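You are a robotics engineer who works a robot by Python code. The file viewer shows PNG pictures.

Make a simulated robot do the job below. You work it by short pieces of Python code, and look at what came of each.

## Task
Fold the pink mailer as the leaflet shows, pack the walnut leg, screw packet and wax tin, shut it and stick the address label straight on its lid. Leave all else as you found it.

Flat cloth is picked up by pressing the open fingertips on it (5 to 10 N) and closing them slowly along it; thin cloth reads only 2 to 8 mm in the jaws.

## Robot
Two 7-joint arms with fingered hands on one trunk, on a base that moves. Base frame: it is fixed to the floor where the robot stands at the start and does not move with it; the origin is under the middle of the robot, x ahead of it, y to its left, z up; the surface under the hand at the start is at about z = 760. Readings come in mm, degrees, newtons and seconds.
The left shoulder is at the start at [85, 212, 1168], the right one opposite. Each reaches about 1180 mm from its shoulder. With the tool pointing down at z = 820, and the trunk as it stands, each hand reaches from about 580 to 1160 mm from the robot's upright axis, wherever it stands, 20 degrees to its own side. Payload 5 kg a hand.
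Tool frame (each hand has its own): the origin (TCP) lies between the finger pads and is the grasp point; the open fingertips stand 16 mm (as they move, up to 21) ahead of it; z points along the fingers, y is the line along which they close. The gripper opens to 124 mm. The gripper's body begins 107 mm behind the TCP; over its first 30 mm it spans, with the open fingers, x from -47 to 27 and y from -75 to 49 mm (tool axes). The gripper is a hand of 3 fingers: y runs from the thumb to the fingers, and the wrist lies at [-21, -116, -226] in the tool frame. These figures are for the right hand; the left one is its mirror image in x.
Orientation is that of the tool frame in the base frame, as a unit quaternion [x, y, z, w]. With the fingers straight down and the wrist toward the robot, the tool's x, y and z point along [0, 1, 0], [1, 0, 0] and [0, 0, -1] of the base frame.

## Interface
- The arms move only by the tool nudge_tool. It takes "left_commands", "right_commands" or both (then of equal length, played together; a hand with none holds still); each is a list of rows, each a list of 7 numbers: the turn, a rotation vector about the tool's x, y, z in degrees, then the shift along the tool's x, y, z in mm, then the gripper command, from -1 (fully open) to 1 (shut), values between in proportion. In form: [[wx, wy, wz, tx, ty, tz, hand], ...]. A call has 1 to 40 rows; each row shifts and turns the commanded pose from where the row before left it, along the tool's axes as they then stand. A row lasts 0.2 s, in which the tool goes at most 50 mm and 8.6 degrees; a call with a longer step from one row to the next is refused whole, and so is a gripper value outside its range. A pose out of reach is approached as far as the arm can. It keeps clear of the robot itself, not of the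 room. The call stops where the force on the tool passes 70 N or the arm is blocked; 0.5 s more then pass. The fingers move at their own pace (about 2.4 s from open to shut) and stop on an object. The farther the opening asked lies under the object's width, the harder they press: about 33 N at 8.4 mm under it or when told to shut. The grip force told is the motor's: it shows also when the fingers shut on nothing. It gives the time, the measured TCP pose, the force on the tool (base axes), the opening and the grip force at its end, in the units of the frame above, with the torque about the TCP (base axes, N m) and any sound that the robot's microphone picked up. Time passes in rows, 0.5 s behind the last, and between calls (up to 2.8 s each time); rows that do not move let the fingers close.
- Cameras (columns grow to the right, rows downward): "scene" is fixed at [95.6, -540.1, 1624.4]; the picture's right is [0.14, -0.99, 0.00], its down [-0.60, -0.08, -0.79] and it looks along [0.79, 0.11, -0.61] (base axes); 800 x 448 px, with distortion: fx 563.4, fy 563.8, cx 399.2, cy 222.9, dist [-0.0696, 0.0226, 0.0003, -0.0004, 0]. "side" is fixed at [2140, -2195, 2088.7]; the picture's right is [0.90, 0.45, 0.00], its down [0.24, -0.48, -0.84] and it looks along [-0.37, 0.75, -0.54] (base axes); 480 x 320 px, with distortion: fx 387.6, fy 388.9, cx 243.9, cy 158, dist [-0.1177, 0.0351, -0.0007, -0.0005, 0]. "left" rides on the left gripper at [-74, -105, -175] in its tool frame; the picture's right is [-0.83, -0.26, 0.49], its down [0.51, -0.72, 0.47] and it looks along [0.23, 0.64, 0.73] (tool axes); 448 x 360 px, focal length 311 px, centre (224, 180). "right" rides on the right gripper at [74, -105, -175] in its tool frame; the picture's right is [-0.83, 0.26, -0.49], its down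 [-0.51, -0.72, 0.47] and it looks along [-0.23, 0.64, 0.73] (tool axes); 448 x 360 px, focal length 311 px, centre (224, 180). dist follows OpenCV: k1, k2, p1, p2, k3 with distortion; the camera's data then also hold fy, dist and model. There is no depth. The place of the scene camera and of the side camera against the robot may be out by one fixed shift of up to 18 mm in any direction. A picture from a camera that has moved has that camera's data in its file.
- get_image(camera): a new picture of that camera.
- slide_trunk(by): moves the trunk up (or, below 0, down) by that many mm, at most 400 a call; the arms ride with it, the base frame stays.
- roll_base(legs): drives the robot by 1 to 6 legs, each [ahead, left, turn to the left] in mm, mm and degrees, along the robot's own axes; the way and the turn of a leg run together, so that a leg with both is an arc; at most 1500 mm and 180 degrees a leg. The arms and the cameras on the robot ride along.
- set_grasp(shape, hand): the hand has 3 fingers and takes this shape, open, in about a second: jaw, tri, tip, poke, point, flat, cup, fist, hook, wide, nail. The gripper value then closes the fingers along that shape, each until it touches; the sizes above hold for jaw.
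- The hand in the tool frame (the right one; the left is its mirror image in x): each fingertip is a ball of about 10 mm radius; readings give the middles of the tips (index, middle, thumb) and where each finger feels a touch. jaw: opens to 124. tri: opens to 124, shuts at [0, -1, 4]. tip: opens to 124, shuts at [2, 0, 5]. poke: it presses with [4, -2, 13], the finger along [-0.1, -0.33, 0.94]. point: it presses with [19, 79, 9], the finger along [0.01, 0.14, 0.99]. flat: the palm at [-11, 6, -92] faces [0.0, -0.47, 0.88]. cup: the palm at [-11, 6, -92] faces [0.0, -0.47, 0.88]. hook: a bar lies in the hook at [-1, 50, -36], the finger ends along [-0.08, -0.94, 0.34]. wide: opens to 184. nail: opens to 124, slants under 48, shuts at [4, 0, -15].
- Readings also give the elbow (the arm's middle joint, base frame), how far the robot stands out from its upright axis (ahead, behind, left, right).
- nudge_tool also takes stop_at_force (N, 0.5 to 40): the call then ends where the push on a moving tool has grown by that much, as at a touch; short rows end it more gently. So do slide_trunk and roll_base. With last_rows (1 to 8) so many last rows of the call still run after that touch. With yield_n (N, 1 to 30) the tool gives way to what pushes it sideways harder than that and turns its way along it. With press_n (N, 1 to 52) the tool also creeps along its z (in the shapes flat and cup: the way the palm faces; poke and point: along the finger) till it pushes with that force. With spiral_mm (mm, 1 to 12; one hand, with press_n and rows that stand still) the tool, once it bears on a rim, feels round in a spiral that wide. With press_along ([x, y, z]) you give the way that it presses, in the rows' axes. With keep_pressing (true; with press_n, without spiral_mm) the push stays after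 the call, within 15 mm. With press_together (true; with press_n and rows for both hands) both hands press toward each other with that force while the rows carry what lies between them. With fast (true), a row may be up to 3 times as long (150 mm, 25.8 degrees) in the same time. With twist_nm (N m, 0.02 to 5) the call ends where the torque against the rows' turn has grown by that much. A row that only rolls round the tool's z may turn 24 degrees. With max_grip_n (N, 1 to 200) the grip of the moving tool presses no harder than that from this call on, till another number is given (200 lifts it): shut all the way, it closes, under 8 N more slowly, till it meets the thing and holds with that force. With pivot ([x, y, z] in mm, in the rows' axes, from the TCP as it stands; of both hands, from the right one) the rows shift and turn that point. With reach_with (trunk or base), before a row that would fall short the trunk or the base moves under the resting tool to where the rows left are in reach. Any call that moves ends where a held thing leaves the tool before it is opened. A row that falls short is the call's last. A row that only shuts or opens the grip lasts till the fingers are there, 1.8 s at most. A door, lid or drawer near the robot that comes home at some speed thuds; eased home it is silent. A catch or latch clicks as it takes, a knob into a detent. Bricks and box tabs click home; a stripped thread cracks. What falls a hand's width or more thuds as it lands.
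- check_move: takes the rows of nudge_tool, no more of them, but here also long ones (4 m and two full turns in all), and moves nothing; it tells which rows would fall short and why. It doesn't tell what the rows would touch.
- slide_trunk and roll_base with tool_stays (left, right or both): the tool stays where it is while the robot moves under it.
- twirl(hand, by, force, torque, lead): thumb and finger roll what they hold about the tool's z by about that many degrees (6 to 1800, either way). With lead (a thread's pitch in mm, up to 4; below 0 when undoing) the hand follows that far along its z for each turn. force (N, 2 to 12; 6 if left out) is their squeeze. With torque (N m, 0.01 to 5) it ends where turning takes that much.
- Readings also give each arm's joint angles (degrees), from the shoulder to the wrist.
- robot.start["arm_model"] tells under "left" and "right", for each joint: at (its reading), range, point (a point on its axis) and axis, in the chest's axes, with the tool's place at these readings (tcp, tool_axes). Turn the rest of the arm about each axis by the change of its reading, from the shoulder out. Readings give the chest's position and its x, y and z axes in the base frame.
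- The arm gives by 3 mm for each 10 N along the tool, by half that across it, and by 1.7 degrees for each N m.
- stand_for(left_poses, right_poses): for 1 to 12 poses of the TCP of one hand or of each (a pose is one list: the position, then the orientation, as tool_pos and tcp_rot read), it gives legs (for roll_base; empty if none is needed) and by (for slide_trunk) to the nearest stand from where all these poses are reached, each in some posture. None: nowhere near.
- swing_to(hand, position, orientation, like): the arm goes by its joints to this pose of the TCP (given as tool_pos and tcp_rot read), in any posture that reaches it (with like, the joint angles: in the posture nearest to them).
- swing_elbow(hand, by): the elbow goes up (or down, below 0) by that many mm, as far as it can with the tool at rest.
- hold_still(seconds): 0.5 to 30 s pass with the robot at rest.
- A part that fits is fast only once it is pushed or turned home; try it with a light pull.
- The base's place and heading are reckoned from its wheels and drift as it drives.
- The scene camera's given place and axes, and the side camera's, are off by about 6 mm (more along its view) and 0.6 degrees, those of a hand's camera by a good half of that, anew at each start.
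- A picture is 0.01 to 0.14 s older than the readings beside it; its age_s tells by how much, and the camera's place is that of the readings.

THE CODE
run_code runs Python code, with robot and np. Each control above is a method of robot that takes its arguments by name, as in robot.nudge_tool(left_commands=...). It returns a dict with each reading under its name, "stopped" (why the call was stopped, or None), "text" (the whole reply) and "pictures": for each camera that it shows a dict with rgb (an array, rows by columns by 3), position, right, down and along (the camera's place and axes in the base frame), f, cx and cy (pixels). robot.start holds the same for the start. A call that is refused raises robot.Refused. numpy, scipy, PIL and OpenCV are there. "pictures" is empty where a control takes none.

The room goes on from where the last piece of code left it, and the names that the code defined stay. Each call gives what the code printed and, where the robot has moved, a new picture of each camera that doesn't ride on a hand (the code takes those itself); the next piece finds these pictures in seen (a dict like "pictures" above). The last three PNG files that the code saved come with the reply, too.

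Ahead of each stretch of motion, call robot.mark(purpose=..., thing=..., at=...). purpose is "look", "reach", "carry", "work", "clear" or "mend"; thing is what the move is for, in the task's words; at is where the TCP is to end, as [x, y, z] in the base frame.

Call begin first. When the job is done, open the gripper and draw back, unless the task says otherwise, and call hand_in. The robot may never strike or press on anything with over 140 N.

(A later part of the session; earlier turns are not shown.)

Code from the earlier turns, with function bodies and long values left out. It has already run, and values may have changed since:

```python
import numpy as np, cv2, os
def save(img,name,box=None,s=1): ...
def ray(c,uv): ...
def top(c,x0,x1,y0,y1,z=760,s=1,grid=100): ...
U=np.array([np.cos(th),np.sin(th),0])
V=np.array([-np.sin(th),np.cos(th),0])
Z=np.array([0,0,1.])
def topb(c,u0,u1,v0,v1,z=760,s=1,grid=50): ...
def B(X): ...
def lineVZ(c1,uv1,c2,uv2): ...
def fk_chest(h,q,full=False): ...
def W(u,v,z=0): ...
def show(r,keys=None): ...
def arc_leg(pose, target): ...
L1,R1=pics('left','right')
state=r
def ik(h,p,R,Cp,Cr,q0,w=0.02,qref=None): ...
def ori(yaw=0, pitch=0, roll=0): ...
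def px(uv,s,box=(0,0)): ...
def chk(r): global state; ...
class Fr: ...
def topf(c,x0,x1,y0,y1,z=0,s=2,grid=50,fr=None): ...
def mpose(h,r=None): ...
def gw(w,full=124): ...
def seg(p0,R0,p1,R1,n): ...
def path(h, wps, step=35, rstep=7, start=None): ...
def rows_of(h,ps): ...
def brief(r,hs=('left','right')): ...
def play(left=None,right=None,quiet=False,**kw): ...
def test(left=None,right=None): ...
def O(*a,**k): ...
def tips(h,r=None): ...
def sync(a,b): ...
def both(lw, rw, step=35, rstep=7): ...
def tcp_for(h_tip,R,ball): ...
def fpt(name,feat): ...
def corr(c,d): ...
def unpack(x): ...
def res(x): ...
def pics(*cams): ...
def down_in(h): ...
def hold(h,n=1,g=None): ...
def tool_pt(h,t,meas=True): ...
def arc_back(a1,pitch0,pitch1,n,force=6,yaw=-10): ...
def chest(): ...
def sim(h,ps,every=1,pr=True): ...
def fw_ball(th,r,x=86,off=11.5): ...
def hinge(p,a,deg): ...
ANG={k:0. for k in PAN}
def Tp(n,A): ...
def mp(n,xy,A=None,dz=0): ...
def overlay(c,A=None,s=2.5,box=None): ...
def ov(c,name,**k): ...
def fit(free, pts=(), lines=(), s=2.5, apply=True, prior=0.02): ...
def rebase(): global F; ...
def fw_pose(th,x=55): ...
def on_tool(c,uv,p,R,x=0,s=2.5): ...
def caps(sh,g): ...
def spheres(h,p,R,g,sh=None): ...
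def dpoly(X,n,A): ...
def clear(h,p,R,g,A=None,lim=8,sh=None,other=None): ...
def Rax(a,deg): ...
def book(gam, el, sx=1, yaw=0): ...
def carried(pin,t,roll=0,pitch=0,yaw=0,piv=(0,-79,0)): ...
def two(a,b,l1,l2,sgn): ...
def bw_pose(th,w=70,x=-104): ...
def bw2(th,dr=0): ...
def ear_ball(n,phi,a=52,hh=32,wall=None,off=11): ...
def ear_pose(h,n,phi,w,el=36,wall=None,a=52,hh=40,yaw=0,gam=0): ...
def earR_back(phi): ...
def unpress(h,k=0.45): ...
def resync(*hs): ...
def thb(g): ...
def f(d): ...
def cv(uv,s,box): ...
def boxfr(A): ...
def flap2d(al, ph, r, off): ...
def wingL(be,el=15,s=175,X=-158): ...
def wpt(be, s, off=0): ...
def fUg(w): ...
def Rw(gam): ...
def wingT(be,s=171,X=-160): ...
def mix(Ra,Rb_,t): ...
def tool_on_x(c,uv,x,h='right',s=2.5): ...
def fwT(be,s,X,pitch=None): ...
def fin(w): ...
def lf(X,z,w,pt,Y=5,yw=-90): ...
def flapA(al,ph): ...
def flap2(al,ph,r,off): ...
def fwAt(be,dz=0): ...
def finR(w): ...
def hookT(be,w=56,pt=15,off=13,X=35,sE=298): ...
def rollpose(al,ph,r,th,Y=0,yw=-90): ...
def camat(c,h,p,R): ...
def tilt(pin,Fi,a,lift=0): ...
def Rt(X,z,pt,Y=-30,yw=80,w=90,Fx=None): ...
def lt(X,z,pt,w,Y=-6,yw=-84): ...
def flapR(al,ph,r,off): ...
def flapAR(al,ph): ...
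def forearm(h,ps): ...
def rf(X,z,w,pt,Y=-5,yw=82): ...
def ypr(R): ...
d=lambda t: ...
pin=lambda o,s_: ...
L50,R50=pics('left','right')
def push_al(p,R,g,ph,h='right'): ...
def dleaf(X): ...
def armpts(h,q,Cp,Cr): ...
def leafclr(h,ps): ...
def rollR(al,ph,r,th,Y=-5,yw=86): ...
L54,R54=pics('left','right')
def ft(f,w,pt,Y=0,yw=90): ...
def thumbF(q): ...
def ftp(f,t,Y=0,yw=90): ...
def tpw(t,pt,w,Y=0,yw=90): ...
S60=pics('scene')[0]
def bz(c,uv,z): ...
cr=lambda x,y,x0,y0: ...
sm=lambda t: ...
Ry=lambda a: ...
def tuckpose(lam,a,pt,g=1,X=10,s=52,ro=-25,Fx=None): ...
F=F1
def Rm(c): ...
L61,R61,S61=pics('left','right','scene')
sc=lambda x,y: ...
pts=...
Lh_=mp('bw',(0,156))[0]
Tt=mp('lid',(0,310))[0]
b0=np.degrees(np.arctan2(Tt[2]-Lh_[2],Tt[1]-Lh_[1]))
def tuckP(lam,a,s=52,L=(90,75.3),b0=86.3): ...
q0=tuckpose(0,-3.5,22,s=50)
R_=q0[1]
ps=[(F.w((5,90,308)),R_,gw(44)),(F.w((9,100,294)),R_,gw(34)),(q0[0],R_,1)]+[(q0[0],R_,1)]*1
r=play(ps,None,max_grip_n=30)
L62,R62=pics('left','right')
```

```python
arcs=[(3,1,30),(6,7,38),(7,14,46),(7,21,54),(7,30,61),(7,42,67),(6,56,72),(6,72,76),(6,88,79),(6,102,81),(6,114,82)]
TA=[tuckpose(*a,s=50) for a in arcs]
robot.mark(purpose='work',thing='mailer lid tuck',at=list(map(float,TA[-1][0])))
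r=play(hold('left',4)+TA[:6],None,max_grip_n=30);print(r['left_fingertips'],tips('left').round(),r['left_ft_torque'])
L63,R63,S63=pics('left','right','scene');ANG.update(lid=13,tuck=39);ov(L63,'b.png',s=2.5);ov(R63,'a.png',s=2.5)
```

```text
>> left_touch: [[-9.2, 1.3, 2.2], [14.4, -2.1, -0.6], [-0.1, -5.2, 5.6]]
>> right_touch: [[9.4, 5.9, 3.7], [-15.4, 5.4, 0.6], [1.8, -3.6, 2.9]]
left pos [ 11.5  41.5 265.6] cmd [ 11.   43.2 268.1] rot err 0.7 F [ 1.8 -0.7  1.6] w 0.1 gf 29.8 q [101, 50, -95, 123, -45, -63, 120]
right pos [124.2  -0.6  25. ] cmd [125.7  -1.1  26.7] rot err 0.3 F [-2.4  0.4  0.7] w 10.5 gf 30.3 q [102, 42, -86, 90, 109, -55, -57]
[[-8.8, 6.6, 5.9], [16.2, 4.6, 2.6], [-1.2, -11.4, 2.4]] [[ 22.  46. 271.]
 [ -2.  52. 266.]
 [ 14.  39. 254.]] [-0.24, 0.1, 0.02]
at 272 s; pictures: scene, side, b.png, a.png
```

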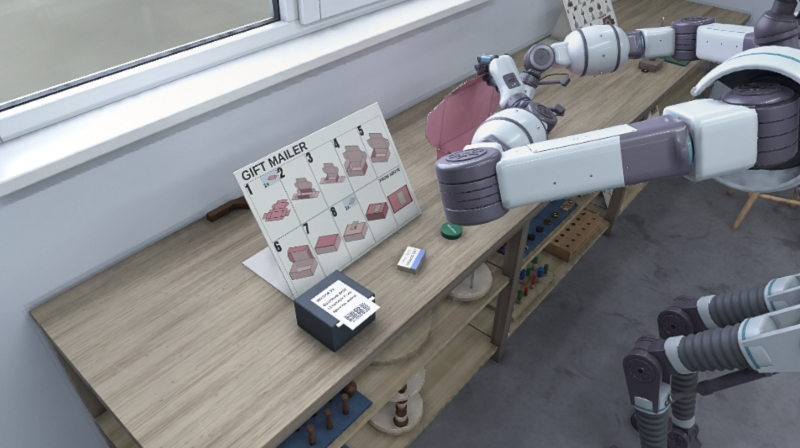

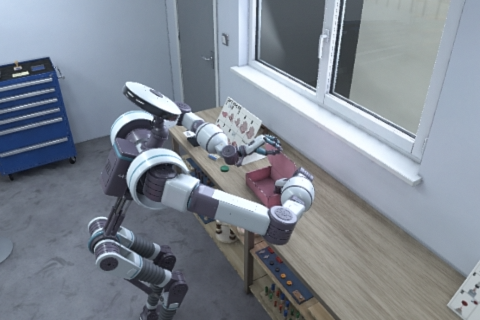

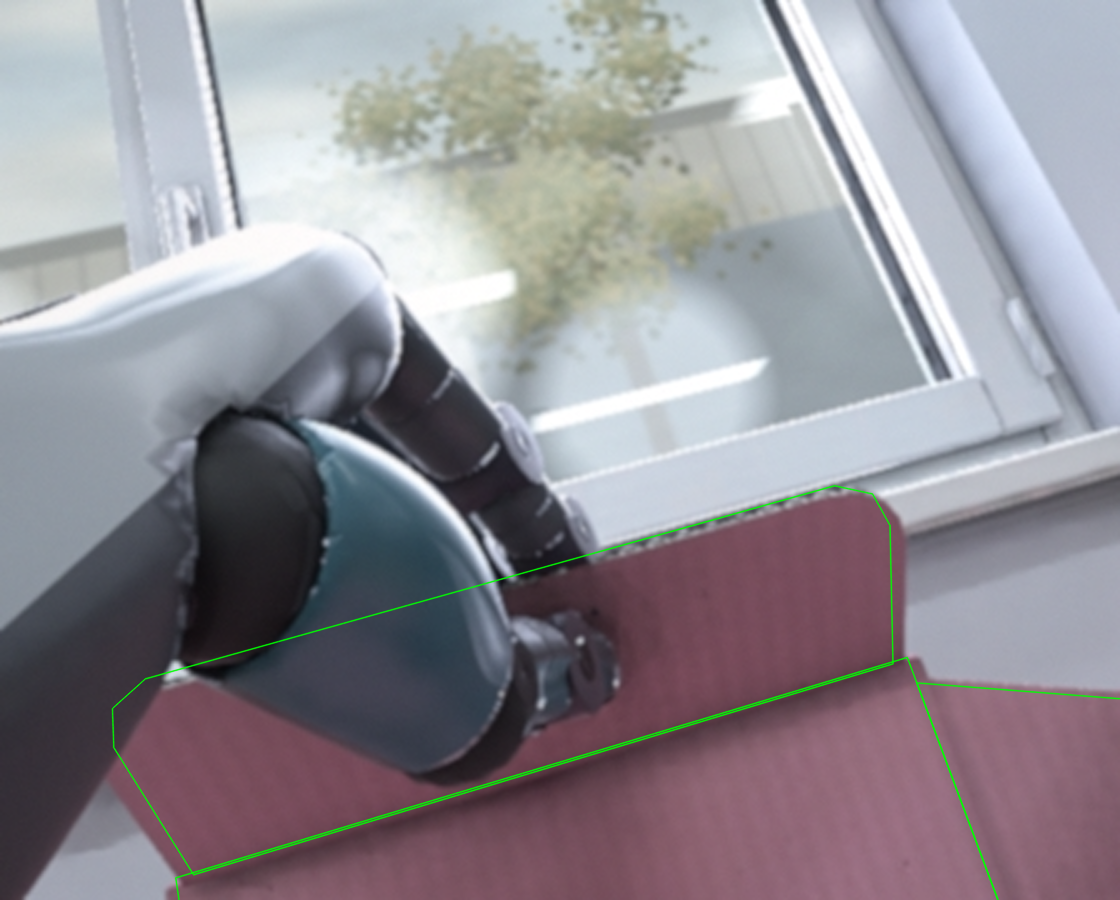

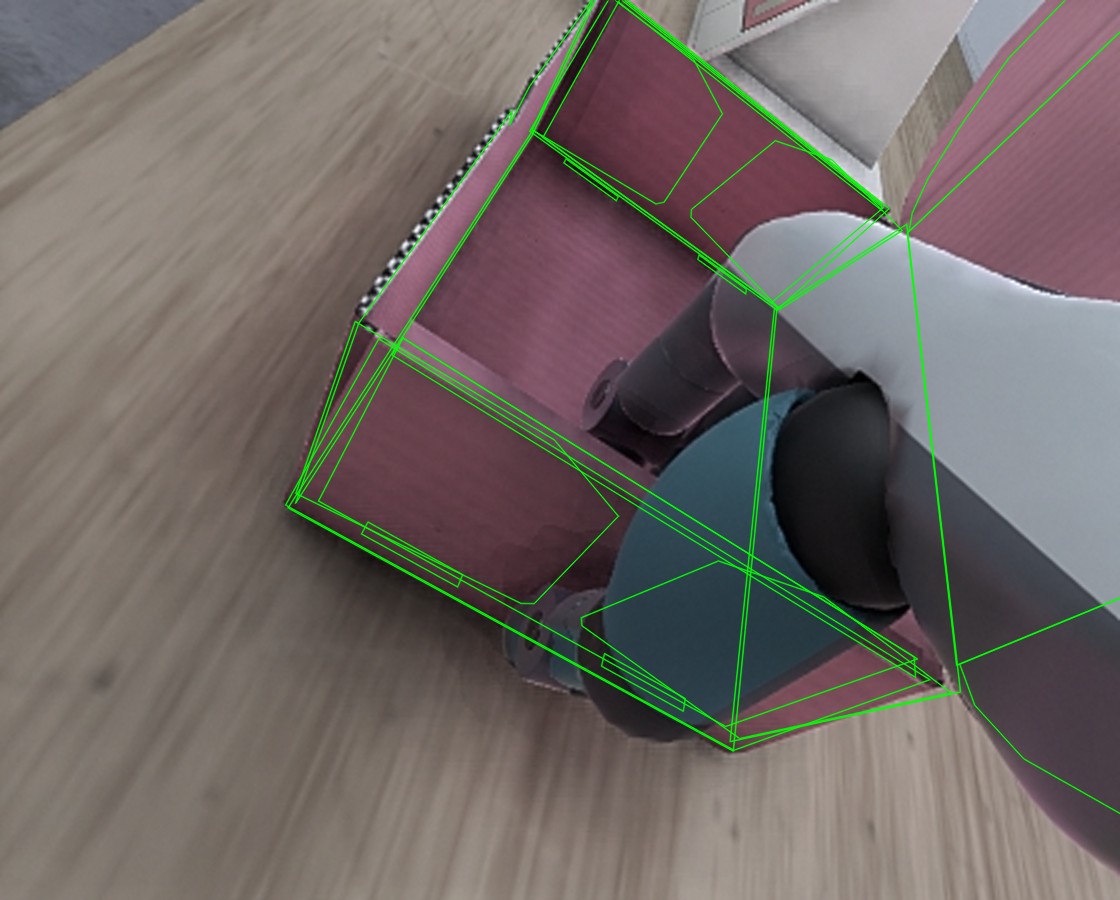

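```python
qe=TA[-1];zt=qe[1][:,2];yt=qe[1][:,1]
back=[(qe[0]+4*yt,qe[1],gw(14)),(qe[0]-10*zt+8*yt,qe[1],gw(24)),(qe[0]-28*zt+16*yt,qe[1],gw(30)),(qe[0]-50*zt+28*yt,qe[1],gw(30))]
print([F.l(q[0]).round().tolist() for q in back],forearm('left',TA[6:]+back))
r=play(TA[6:],None)
robot.mark(purpose='clear',thing='mailer lid tuck',at=list(map(float,back[-1][0])))
print(tips('left').round());L64=pics('left')[0];ANG.update(lid=12,tuck=112);ov(L64,'c.png',s=2)
Ro=hold('right',3)+hold('right',1,gw(20))+hold('right',2,gw(36))
r=play(back,Ro)
L65,R65,S65=pics('left','right','scene');ANG.update(lid=8,tuck=52);ov(L65,'b.png',s=2.5);ov(R65,'a.png',s=2.5)
```

```text
[[11.0, 34.0, 213.0], [7.0, 25.0, 219.0], [-1.0, 10.0, 229.0], [-10.0, -8.0, 244.0]] [147, 122, 97, 77, 64, 68, 73, 83, 98]
>> left_touch: [[-8.2, -1.0, 7.6], [20.4, 7.2, 13.6], [0.1, -5.9, -1.8]]
>> right_touch: [[9.6, 5.9, 4.0], [-14.8, 4.9, 1.1], [2.1, -4.3, 2.9]]
left pos [ 12.6  30.9 217.6] cmd [ 11.   33.3 209.5] rot err 1.8 F [ 1.8 -2.1 18. ] w 0.1 gf 30.1 q [92, 46, -99, 113, -74, -71, 130]
right pos [124.2  -1.5  25.9] cmd [125.7  -1.1  26.7] rot err 0.4 F [-2.3  2.9  0.1] w 10.4 gf 29.9 q [101, 42, -86, 90, 109, -55, -57]
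[[ 23.  33. 223.]
 [  0.  43. 228.]
 [ 12.  34. 205.]]
left pos [-10.8  -7.3 241.5] cmd [-10.1  -7.7 243.6] rot err 0.3 F [ 0.4  0.  -0.4] w 31.5 gf 0.0 q [93, 52, -99, 122, -71, -70, 126]
right pos [123.2  -0.2  24.8] cmd [125.7  -1.1  26.7] rot err 0.5 F [ 0.  -0.2  1.1] w 35.9 gf 0.1 q [101, 42, -86, 90, 109, -55, -57]
at 275 s; pictures: scene, side, c.png, b.png, a.png
```

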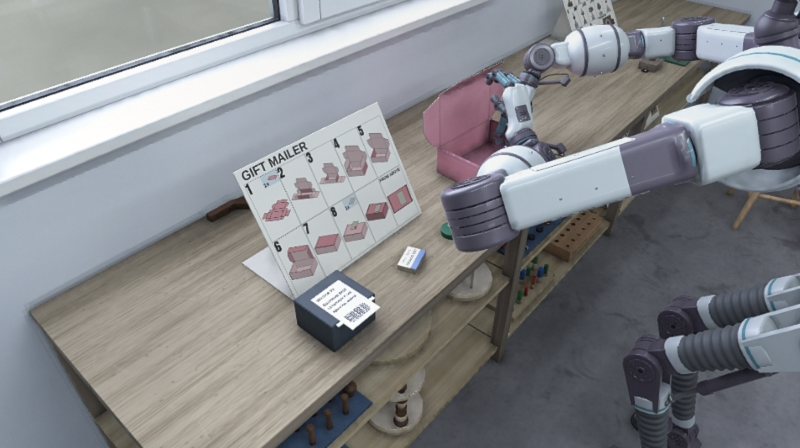

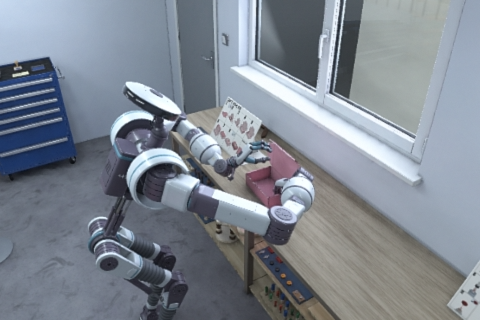

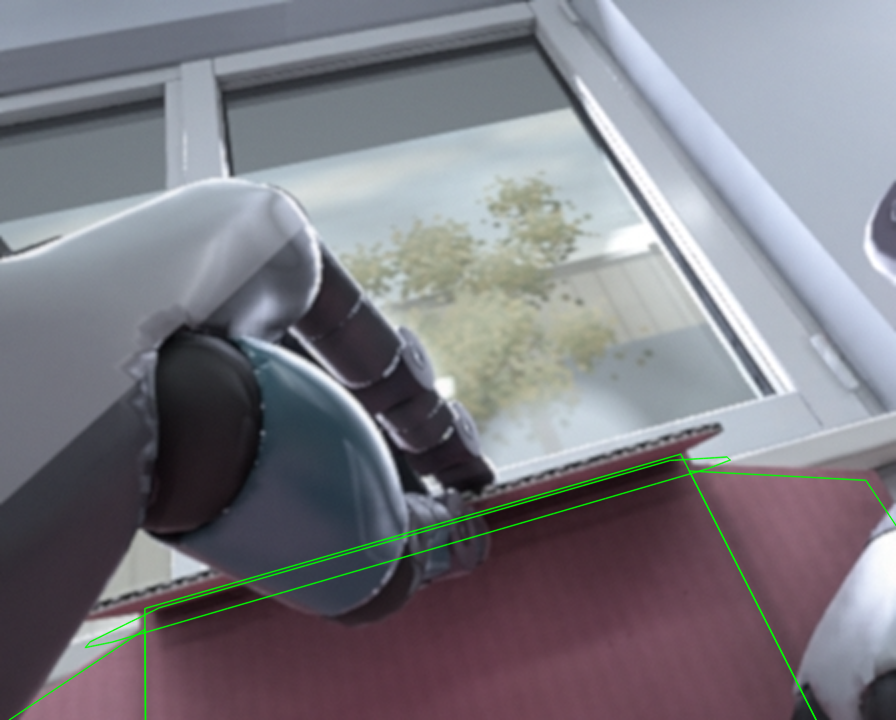

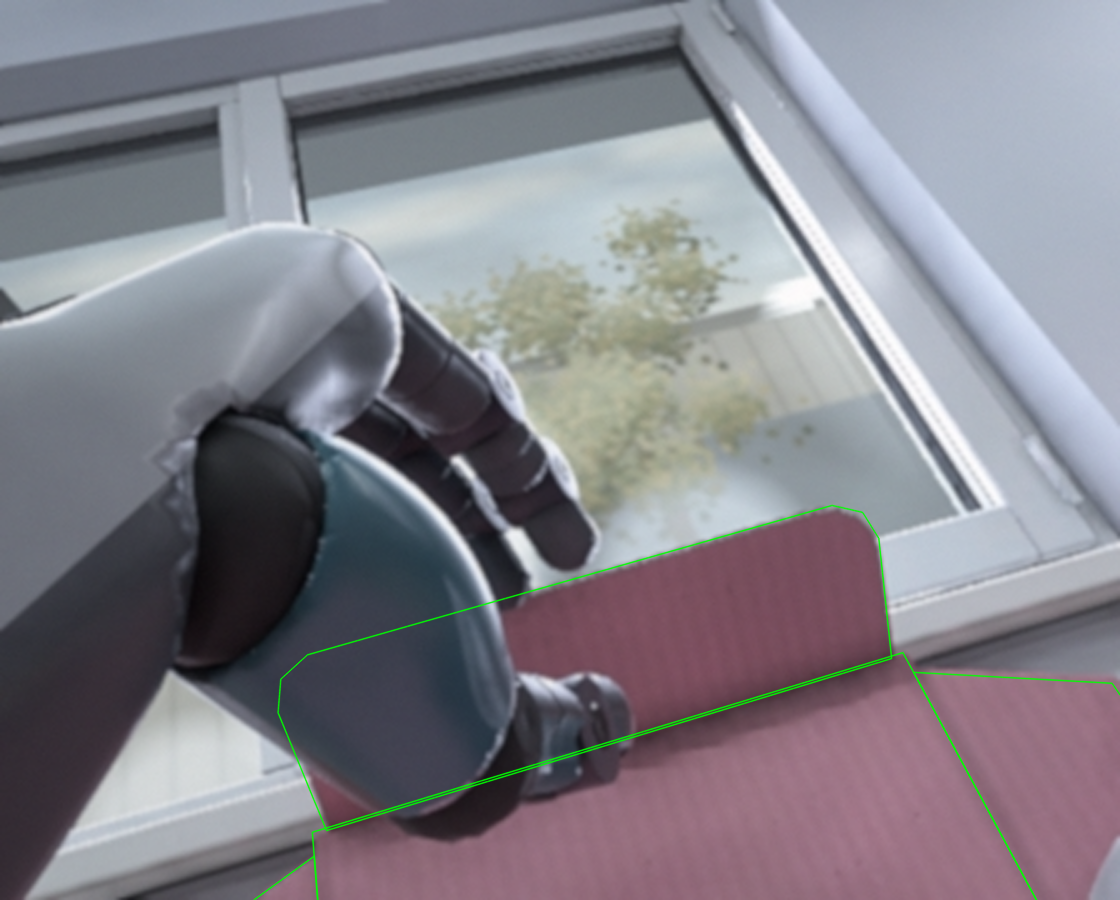

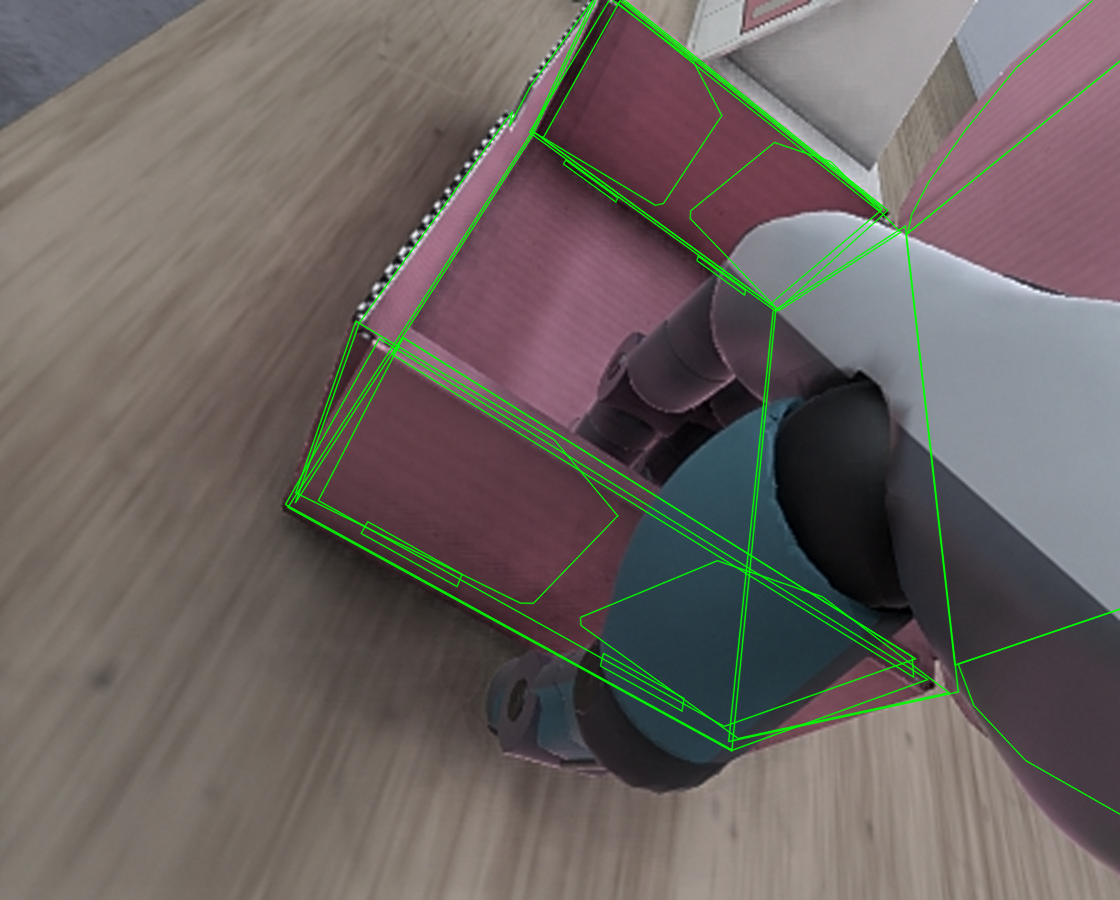

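```python
Cp,Cr=chest()
for h in('left','right'):
    pts=Cp+fk_chest(h,np.array(state[h+'_joint angles']),True)[2]@Cr.T;print(h,B(pts).round())
print(state['robot x, y, heading'],B(np.r_[state['robot x, y, heading'][:2],0]),state['stands out'],robot.start['stands out'],robot.start['chest position'],robot.start['chest axes'])
save(S65,'a.png',(560,240,800,448),4)
```

```text
left [[1466. -342. 1203.]
 [1383. -335. 1203.]
 [1276. -248. 1163.]
 [1051.  -23. 1052.]
 [1176.   30.  997.]
 [1461.   79.  917.]
 [1481.  122.  944.]]
right [[1721. -362. 1203.]
 [1805. -368. 1203.]
 [1908. -274. 1169.]
 [2124.  -30. 1084.]
 [2053.   93. 1054.]
 [1845.  306. 1008.]
 [1810.  307.  966.]]
[1109.8, -1213.2, 52.9] [1587.84771141 -426.90739672    0.        ] [822.0, 272.0, 647.0, 587.0] [727.0, 282.0, 592.0, 489.0] [68.3, -0.6, 1178.8] [[0.8484, 0.0, -0.5293], [0.0, 1.0, 0.0], [0.5293, 0.0, 0.8484]]
at 275 s; pictures: a.png
```

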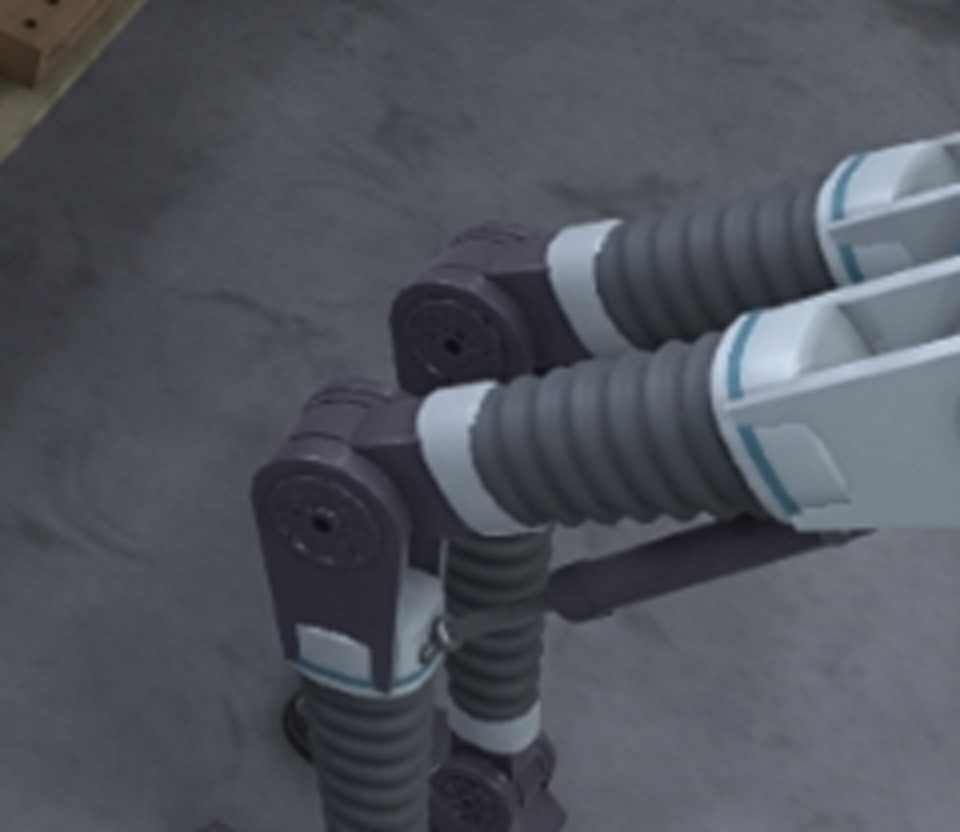

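```python
def line_vz(obs):
    A_=[];b_=[]
    for c,uv in obs:
        d_=ray(c,np.array(uv,float))[0];o=B(np.array(c['position']));dv,dz=d_@V,d_[2];nn=np.array([dz,-dv])/np.hypot(dv,dz);A_.append(nn);b_.append(nn@o[1:])
    x=np.linalg.lstsq(np.array(A_),np.array(b_),rcond=None)[0];return x.round(),(np.array(A_)@x-b_).round(1)
print('sill bottom',line_vz([(S60,px((300,333),2.3)),(S60,px((800,135),2.3)),(L61,px((520,335),2.5)),(L61,px((1100,186),2.5)),(L65,px((920,655),2.5)),(L65,px((100,895),2.5))]))
print('sill top',line_vz([(S60,px((300,305),2.3)),(S60,px((800,112),2.3)),(L61,px((520,293),2.5)),(L61,px((1100,150),2.5)),(L65,px((920,617),2.5)),(L65,px((100,845),2.5))]))
print('wall foot',line_vz([(S60,px((300,598),2.3)),(L61,px((900,535),2.5)),(L61,px((1100,485),2.5))]))
print('leaf corners',bz(S60,[px((536,395),2.3),px((868,236),2.3)],1034),bz(S60,[px((970,492),2.3),px((558,604),2.3)],760))
dk=ray(S65,np.array([623,365.]))[0];o=np.array(S65['position']);t=(1440-o@U)/(dk@U);print('knee front',B(o+t*dk).round())
```

```text
sill bottom (array([ 664., 1043.]), array([-0.6, -4.7,  2.7,  4. , -2.2,  0.6]))
sill top (array([ 660., 1071.]), array([-0.8, -2.7,  2.7,  1.9, -4.3,  3. ]))
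wall foot (array([848., 635.]), array([-0.8,  4.8, -4. ]))
leaf corners [[ 858.  427. 1034.]
 [1267.  422. 1034.]] [[1285.  290.  760.]
 [ 868.  482.  760.]]
knee front [1440. -266.  461.]
at 275 s; pictures: none, as the robot has not moved
```

```python
FB=Fr(W(0,0,0),np.degrees(np.arctan2(U[1],U[0])))   # bench frame: l() gives u,v,z
def dbox(X,lo,hi): return np.linalg.norm(np.maximum(np.maximum(np.array(lo)-X,X-np.array(hi)),0),axis=1)
def room(X):
    X=B(np.atleast_2d(X));a=np.array([288,760.]);b=np.array([447,1034.])
    t=np.clip((X[:,1:]-a)@(b-a)/((b-a)@(b-a)),0,1);db=np.linalg.norm(X[:,1:]-a-t[:,None]*(b-a),axis=1)
    leaf=np.hypot(np.maximum(np.maximum(X[:,0]-1285,858-X[:,0]),0),db)
    return dict(leaf=leaf,gus=dbox(X,(1065,380,760),(1085,470,930)),sill=dbox(X,(0,658,1040),(2600,900,1074)),wall=703-X[:,1],bench=dbox(X,(480,85,700),(3000,720,760)),disp=dbox(X,(810,105,760),(950,270,852)))
def bodypts(h,q,Cp,Cr,w=40):
    p,R,pts,_=fk_chest(h,q,True);p=Cp+Cr@p;R=Cr@R;pts=Cp+pts@Cr.T;P,rr=armpts(h,q,Cp,Cr);sx=1 if h=='right' else -1
    ex=[((74*sx,-105,-175),28),((-8*sx,-15,-120),52),((-12*sx,-60,-170),48),((0,-62,-95),26),((-3*sx,w/2+30,-55),20),((-3*sx,35,-100),26)]
    return np.r_[P,[p+R@np.array(e[0],float) for e in ex],[(pts[3]+pts[1])/2]],np.r_[rr,[e[1] for e in ex],65]
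def roomclr(h,q,Cp,Cr,w=40):
    P,rr=bodypts(h,q,Cp,Cr,w);return {k:int((v-rr).min()) for k,v in room(P).items()}
def chest_at(u,v,hd,dz=0):
    x,y,h0=state['robot x, y, heading'];Cp,Cr=chest();Rz=Rax((0,0,1),hd-h0)
    return W(u,v,dz)+Rz@(Cp-np.array([x,y,0])),Rz@Cr
def best_elbow(h,p,R,Cp,Cr,seeds):
    out=[]
    for sd in seeds:
        q,ep,er=ik(h,p,R,Cp,Cr,sd)
        if ep<1 and er<1:
            c=roomclr(h,q,Cp,Cr);out.append((min(c['leaf'],c['gus'],c['sill'],c['bench'],c['disp']),q.round().astype(int).tolist(),c))
    return sorted(out,key=lambda o:-o[0])
seeds=[[112,40,-104,90,122,-43,-62],[130,40,-120,80,100,-40,-30],[95,45,-85,70,130,-40,-80]]
G=W(1030,637,771)
for u,v in((950,-300),(1050,-300),(1150,-300),(1050,-380),(950,-380),(1150,-250),(1250,-250)):
    for hd in(57.5,72):
        Cp,Cr=chest_at(u,v,hd)
        for yw,pt in((-47,10),(-47,25),(-60,20)):
            o=best_elbow('left',G,FB.R@ori(yw,pt),Cp,Cr,seeds)
            print(u,v,hd,yw,pt,o[0] if o else None)
```

```text
950 -300 57.5 -47 10 (-33, [107, 18, -97, 63, 85, -28, -2], {'leaf': -33, 'gus': 57, 'sill': 68, 'wall': 16, 'bench': 53, 'disp': 150})
950 -300 57.5 -47 25 (-9, [96, 23, -84, 68, 74, -17, -4], {'leaf': -9, 'gus': 80, 'sill': 121, 'wall': 28, 'bench': 44, 'disp': 94})
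950 -300 57.5 -60 20 (7, [102, 20, -91, 59, 120, -26, -49], {'leaf': 7, 'gus': 109, 'sill': 75, 'wall': 29, 'bench': 53, 'disp': 137})
950 -300 72 -47 10 (-50, [109, -5, -106, 45, 111, -27, -23], {'leaf': -50, 'gus': 57, 'sill': 68, 'wall': 16, 'bench': 53, 'disp': 143})
950 -300 72 -47 25 (-23, [103, 2, -97, 53, 111, -14, -34], {'leaf': -23, 'gus': 80, 'sill': 121, 'wall': 28, 'bench': 44, 'disp': 92})
950 -300 72 -60 20 (-9, [101, -4, -87, 39, 123, -35, -61], {'leaf': -9, 'gus': 109, 'sill': 75, 'wall': 29, 'bench': 53, 'disp': 115})
1050 -300 57.5 -47 10 (-46, [115, 25, -112, 66, 108, -20, -16], {'leaf': -46, 'gus': 57, 'sill': 68, 'wall': 16, 'bench': 53, 'disp': 164})
1050 -300 57.5 -47 25 (-21, [104, 31, -98, 71, 111, -9, -31], {'leaf': -21, 'gus': 80, 'sill': 121, 'wall': 28, 'bench': 44, 'disp': 104})
1050 -300 57.5 -60 20 (-2, [103, 28, -93, 61, 131, -28, -60], {'leaf': -2, 'gus': 109, 'sill': 75, 'wall': 29, 'bench': 53, 'disp': 131})
1050 -300 72 -47 10 (-54, [109, 4, -103, 50, 113, -28, -30], {'leaf': -54, 'gus': 57, 'sill': 68, 'wall': 16, 'bench': 53, 'disp': 139})
1050 -300 72 -47 25 (-32, [103, 10, -97, 57, 127, -16, -51], {'leaf': -32, 'gus': 80, 'sill': 121, 'wall': 28, 'bench': 44, 'disp': 86})
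1050 -300 72 -60 20 (-17, [102, 5, -90, 43, 132, -37, -67], {'leaf': -17, 'gus': 109, 'sill': 75, 'wall': 29, 'bench': 53, 'disp': 113})
1150 -300 57.5 -47 10 (-54, [111, 33, -105, 67, 115, -24, -30], {'leaf': -54, 'gus': 57, 'sill': 68, 'wall': 16, 'bench': 53, 'disp': 150})
1150 -300 57.5 -47 25 (-33, [97, 38, -86, 70, 121, -18, -49], {'leaf': -33, 'gus': 80, 'sill': 121, 'wall': 28, 'bench': 44, 'disp': 80})
1150 -300 57.5 -60 20 (-14, [99, 34, -84, 60, 130, -36, -66], {'leaf': -14, 'gus': 109, 'sill': 75, 'wall': 29, 'bench': 53, 'disp': 114})
1150 -300 72 -47 10 (-59, [108, 12, -99, 51, 117, -32, -40], {'leaf': -59, 'gus': 57, 'sill': 68, 'wall': 16, 'bench': 53, 'disp': 130})
1150 -300 72 -47 25 (-44, [101, 17, -90, 56, 130, -23, -60], {'leaf': -44, 'gus': 80, 'sill': 121, 'wall': 28, 'bench': 44, 'disp': 71})
1150 -300 72 -60 20 (-35, [102, 11, -88, 42, 135, -43, -74], {'leaf': -35, 'gus': 109, 'sill': 75, 'wall': 29, 'bench': 53, 'disp': 104})
1050 -380 57.5 -47 10 (-59, [108, 15, -98, 41, 119, -32, -39], {'leaf': -59, 'gus': 57, 'sill': 68, 'wall': 16, 'bench': 53, 'disp': 131})
1050 -380 57.5 -47 25 (-40, [98, 21, -83, 49, 123, -23, -54], {'leaf': -40, 'gus': 80, 'sill': 121, 'wall': 28, 'bench': 44, 'disp': 70})
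1050 -380 57.5 -60 20 (-35, [102, 13, -86, 31, 137, -42, -75], {'leaf': -35, 'gus': 109, 'sill': 75, 'wall': 29, 'bench': 53, 'disp': 107})
1050 -380 72 -47 10 None
1050 -380 72 -47 25 (-67, [101, -8, -84, 18, 138, -34, -76], {'leaf': -67, 'gus': 80, 'sill': 121, 'wall': 28, 'bench': 44, 'disp': 63})
1050 -380 72 -60 20 None
950 -380 57.5 -47 10 (-56, [108, 6, -100, 35, 117, -30, -34], {'leaf': -56, 'gus': 57, 'sill': 68, 'wall': 16, 'bench': 53, 'disp': 133})
950 -380 57.5 -47 25 (-32, [100, 13, -87, 46, 118, -18, -46], {'leaf': -32, 'gus': 80, 'sill': 121, 'wall': 28, 'bench': 44, 'disp': 79})
950 -380 57.5 -60 20 (-26, [103, 4, -87, 25, 136, -39, -72], {'leaf': -26, 'gus': 109, 'sill': 75, 'wall': 29, 'bench': 53, 'disp': 111})
950 -380 72 -47 10 None
950 -380 72 -47 25 None
950 -380 72 -60 20 None
1150 -250 57.5 -47 10 (-45, [111, 39, -104, 78, 99, -23, -16], {'leaf': -45, 'gus': 57, 'sill': 68, 'wall': 16, 'bench': 53, 'disp': 156})
1150 -250 57.5 -47 25 (-24, [100, 44, -94, 81, 115, -11, -39], {'leaf': -24, 'gus': 80, 'sill': 121, 'wall': 28, 'bench': 44, 'disp': 98})
1150 -250 57.5 -60 20 (-4, [99, 40, -87, 72, 127, -30, -60], {'leaf': -4, 'gus': 109, 'sill': 75, 'wall': 29, 'bench': 53, 'disp': 126})
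1150 -250 72 -47 10 (-53, [111, 18, -105, 66, 112, -26, -29], {'leaf': -53, 'gus': 57, 'sill': 68, 'wall': 16, 'bench': 53, 'disp': 146})
1150 -250 72 -47 25 (-33, [103, 23, -97, 69, 127, -16, -53], {'leaf': -33, 'gus': 80, 'sill': 121, 'wall': 28, 'bench': 44, 'disp': 87})
1150 -250 72 -60 20 (-14, [102, 19, -91, 59, 131, -35, -66], {'leaf': -14, 'gus': 109, 'sill': 75, 'wall': 29, 'bench': 53, 'disp': 116})
1250 -250 57.5 -47 10 (-58, [111, 45, -105, 76, 117, -25, -37], {'leaf': -58, 'gus': 57, 'sill': 68, 'wall': 16, 'bench': 53, 'disp': 149})
1250 -250 57.5 -47 25 (-41, [97, 50, -88, 77, 134, -19, -63], {'leaf': -41, 'gus': 80, 'sill': 121, 'wall': 28, 'bench': 44, 'disp': 82})
1250 -250 57.5 -60 20 (-21, [99, 45, -88, 68, 138, -36, -73], {'leaf': -21, 'gus': 109, 'sill': 75, 'wall': 29, 'bench': 53, 'disp': 118})
1250 -250 72 -47 10 (-60, [108, 24, -100, 63, 118, -31, -42], {'leaf': -60, 'gus': 57, 'sill': 68, 'wall': 16, 'bench': 53, 'disp': 133})
1250 -250 72 -47 25 (-49, [99, 29, -89, 66, 132, -25, -64], {'leaf': -49, 'gus': 80, 'sill': 121, 'wall': 28, 'bench': 44, 'disp': 69})
1250 -250 72 -60 20 (-37, [101, 24, -88, 54, 135, -43, -75], {'leaf': -37, 'gus': 109, 'sill': 75, 'wall': 29, 'bench': 53, 'disp': 105})
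at 275 s; pictures: none, as the robot has not moved
```

```python
rng=np.random.default_rng(0)
Cp0,Cr0=chest();bx=state['robot x, y, heading']
Sloc={h:Rax((0,0,1),-bx[2])@(Cp0+Cr0@fk_chest(h,np.array(state[h+'_joint angles']),True)[2][1]-np.array([bx[0],bx[1],0])) for h in('left','right')};print(Sloc)
def quick(h,p,R,S,w=40):
    sx=1 if h=='right' else -1;Wr=p+R@np.array([-21*sx,-116,-226.]);dv=Wr-S;D=np.linalg.norm(dv)
    if D>900 or D<400: return None
    a=(480**2-443**2+D*D)/(2*D);rad=np.sqrt(480**2-a*a);e1=dv/D;e2=np.cross(e1,Z);e2/=np.linalg.norm(e2);e3=np.cross(e2,e1)
    ex=[((74*sx,-105,-175),28),((-8*sx,-15,-120),52),((-12*sx,-60,-170),48),((0,-62,-95),26),((-3*sx,w/2+30,-55),20),((-3*sx,35,-100),26)]
    PH=[p+R@np.array(e[0],float) for e in ex];rh=[e[1] for e in ex];best=None
    for ang in(-40,-20,0,20,40,60):
        E=S+a*e1+rad*(sx*np.cos(np.radians(ang))*e2+np.sin(np.radians(ang))*e3)
        P=np.array([Wr+(E-Wr)*t for t in(0,.15,.27,.42,.6,.8,1)]+[(E+S)/2]+PH);rr=np.array([60,70,85,85,62,62,65,65]+rh)
        c={k:(v-rr).min() for k,v in room(P).items()};m=min(c['leaf'],c['gus'],c['sill'],c['wall']+20,c['bench']+20,c['disp'])
        bend=np.degrees(np.arccos(((Wr-E)/443)@(R@np.array([0,.5,.866]))))
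        if bend>85: continue
        if best is None or m>best[0]: best=(round(m),ang,round(bend),B(E).round().tolist(),B(Wr).round().tolist())
    return best
res={}
for h,flip,ur in(('left',0,(700,1250)),('left',180,(1300,1900)),('right',180,(1200,1700)),('right',0,(400,1000))):
    out=[]
    for i in range(2500):
        u=rng.uniform(*ur);v=rng.uniform(-430,-260);hd=57.5+rng.uniform(-25,25);dz=rng.choice([0,0,120])
        yw=-47+flip+rng.uniform(-18,18);pt=rng.uniform(-10,30);ro=rng.uniform(-55,55)
        S=W(u,v,dz)+Rax((0,0,1),hd)@Sloc[h];b=quick(h,W(1035,632,771),FB.R@ori(yw,pt)@Ry(ro),S)
        if b: out.append((b[0],np.round([u,v,hd,dz,yw,pt,ro]).astype(int).tolist(),b[1:]))
    out.sort(key=lambda o:-o[0]);res[h,flip]=out;print(h,flip,len(out))
    for o in out[:8]: print('  ',o)
```

```text
{'left': array([  74.95054657,  211.74374542, 1202.72      ]), 'right': array([  76.07514956, -211.66362061, 1202.72      ])}
left 0 1212
   (42, [772, -263, 36, 0, -58, 28, 1], (-20, 25, [485.0, 286.0, 965.0], [850.0, 533.0, 915.0]))
   (40, [799, -310, 33, 120, -43, 30, -24], (20, 24, [584.0, 289.0, 1145.0], [819.0, 562.0, 886.0]))
   (37, [783, -347, 33, 0, -48, 22, -17], (-20, 36, [558.0, 238.0, 995.0], [839.0, 573.0, 923.0]))
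   (36, [998, -283, 44, 0, -48, 28, -17], (0, 28, [575.0, 227.0, 1043.0], [827.0, 562.0, 901.0]))
   (35, [720, -292, 49, 0, -41, 26, -27], (-40, 36, [556.0, 219.0, 949.0], [819.0, 570.0, 892.0]))
   (35, [975, -303, 40, 0, -63, 21, -12], (0, 43, [608.0, 252.0, 1060.0], [838.0, 608.0, 931.0]))
   (35, [905, -279, 51, 0, -40, 27, -29], (-40, 43, [596.0, 186.0, 911.0], [815.0, 570.0, 884.0]))
   (33, [857, -299, 33, 0, -56, 25, -20], (40, 31, [606.0, 327.0, 1179.0], [823.0, 603.0, 909.0]))
left 180 148
   (-5, [1350, -271, 53, 0, 115, -7, -12], (60, 63, [1037.0, 282.0, 1278.0], [1145.0, 609.0, 1000.0]))
   (-10, [1342, -317, 37, 0, 132, -8, -24], (60, 65, [1062.0, 289.0, 1271.0], [1174.0, 607.0, 983.0]))
   (-14, [1355, -329, 33, 0, 149, -9, -19], (60, 72, [1084.0, 293.0, 1243.0], [1156.0, 652.0, 994.0]))
   (-17, [1475, -276, 50, 120, 127, 0, -17], (60, 67, [1153.0, 285.0, 1252.0], [1180.0, 634.0, 981.0]))
   (-20, [1332, -269, 60, 0, 133, -3, -16], (60, 77, [1071.0, 275.0, 1215.0], [1167.0, 644.0, 989.0]))
   (-20, [1823, -261, 38, 0, 144, 6, -49], (-40, 74, [1385.0, 211.0, 976.0], [1260.0, 627.0, 890.0]))
   (-21, [1542, -274, 51, 0, 133, -1, -18], (60, 72, [1171.0, 273.0, 1220.0], [1178.0, 646.0, 981.0]))
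   (-22, [1368, -296, 40, 0, 135, 3, -29], (60, 76, [1103.0, 311.0, 1238.0], [1214.0, 631.0, 953.0]))
right 180 42
   (17, [1374, -298, 82, 0, 129, 16, -37], (-20, 53, [1502.0, 298.0, 1015.0], [1238.0, 642.0, 925.0]))
   (17, [1436, -278, 75, 0, 139, 0, -54], (-20, 43, [1537.0, 293.0, 1012.0], [1240.0, 609.0, 920.0]))
   (15, [1358, -264, 79, 0, 130, 20, -52], (-40, 45, [1546.0, 269.0, 918.0], [1265.0, 609.0, 878.0]))
   (14, [1306, -262, 79, 120, 124, 19, -49], (0, 33, [1524.0, 306.0, 1095.0], [1258.0, 593.0, 888.0]))
   (9, [1280, -292, 79, 0, 130, 23, -52], (-40, 52, [1503.0, 240.0, 920.0], [1269.0, 613.0, 871.0]))
   (7, [1237, -305, 76, 0, 132, 25, -41], (-40, 69, [1424.0, 253.0, 971.0], [1260.0, 656.0, 888.0]))
   (7, [1324, -322, 82, 0, 118, 13, -50], (-20, 29, [1552.0, 254.0, 978.0], [1242.0, 561.0, 902.0]))
   (4, [1239, -272, 79, 0, 122, 22, -54], (-40, 41, [1526.0, 218.0, 885.0], [1264.0, 574.0, 867.0]))
right 0 1478
   (10, [891, -280, 79, 120, -53, -9, -8], (60, 51, [1115.0, 344.0, 1346.0], [964.0, 594.0, 1013.0]))
   (7, [933, -288, 80, 0, -42, -6, -16], (60, 59, [1130.0, 330.0, 1312.0], [945.0, 591.0, 1006.0]))
   (0, [658, -272, 81, 120, -50, -1, -12], (60, 47, [1018.0, 319.0, 1347.0], [933.0, 578.0, 998.0]))
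   (-3, [861, -287, 69, 120, -56, -3, -20], (60, 67, [1053.0, 309.0, 1282.0], [918.0, 620.0, 997.0]))
   (-3, [825, -285, 66, 120, -59, -2, -9], (60, 57, [1064.0, 300.0, 1309.0], [933.0, 590.0, 1001.0]))
   (-5, [844, -313, 72, 0, -37, -6, -26], (60, 67, [1066.0, 290.0, 1267.0], [917.0, 606.0, 995.0]))
   (-5, [841, -320, 76, 0, -62, -9, -2], (60, 53, [1109.0, 280.0, 1303.0], [972.0, 585.0, 1013.0]))
   (-6, [723, -319, 78, 0, -52, -5, -13], (60, 56, [1038.0, 275.0, 1294.0], [940.0, 596.0, 1005.0]))
at 275 s; pictures: none, as the robot has not moved
```

```python
save(R54,'a.png',(90,30,190,110),8);save(R50,'b.png',(240,0,340,80),8);save(L1,'c.png',None,2.5)
```

```text
at 275 s; pictures: a.png, b.png, c.png
```

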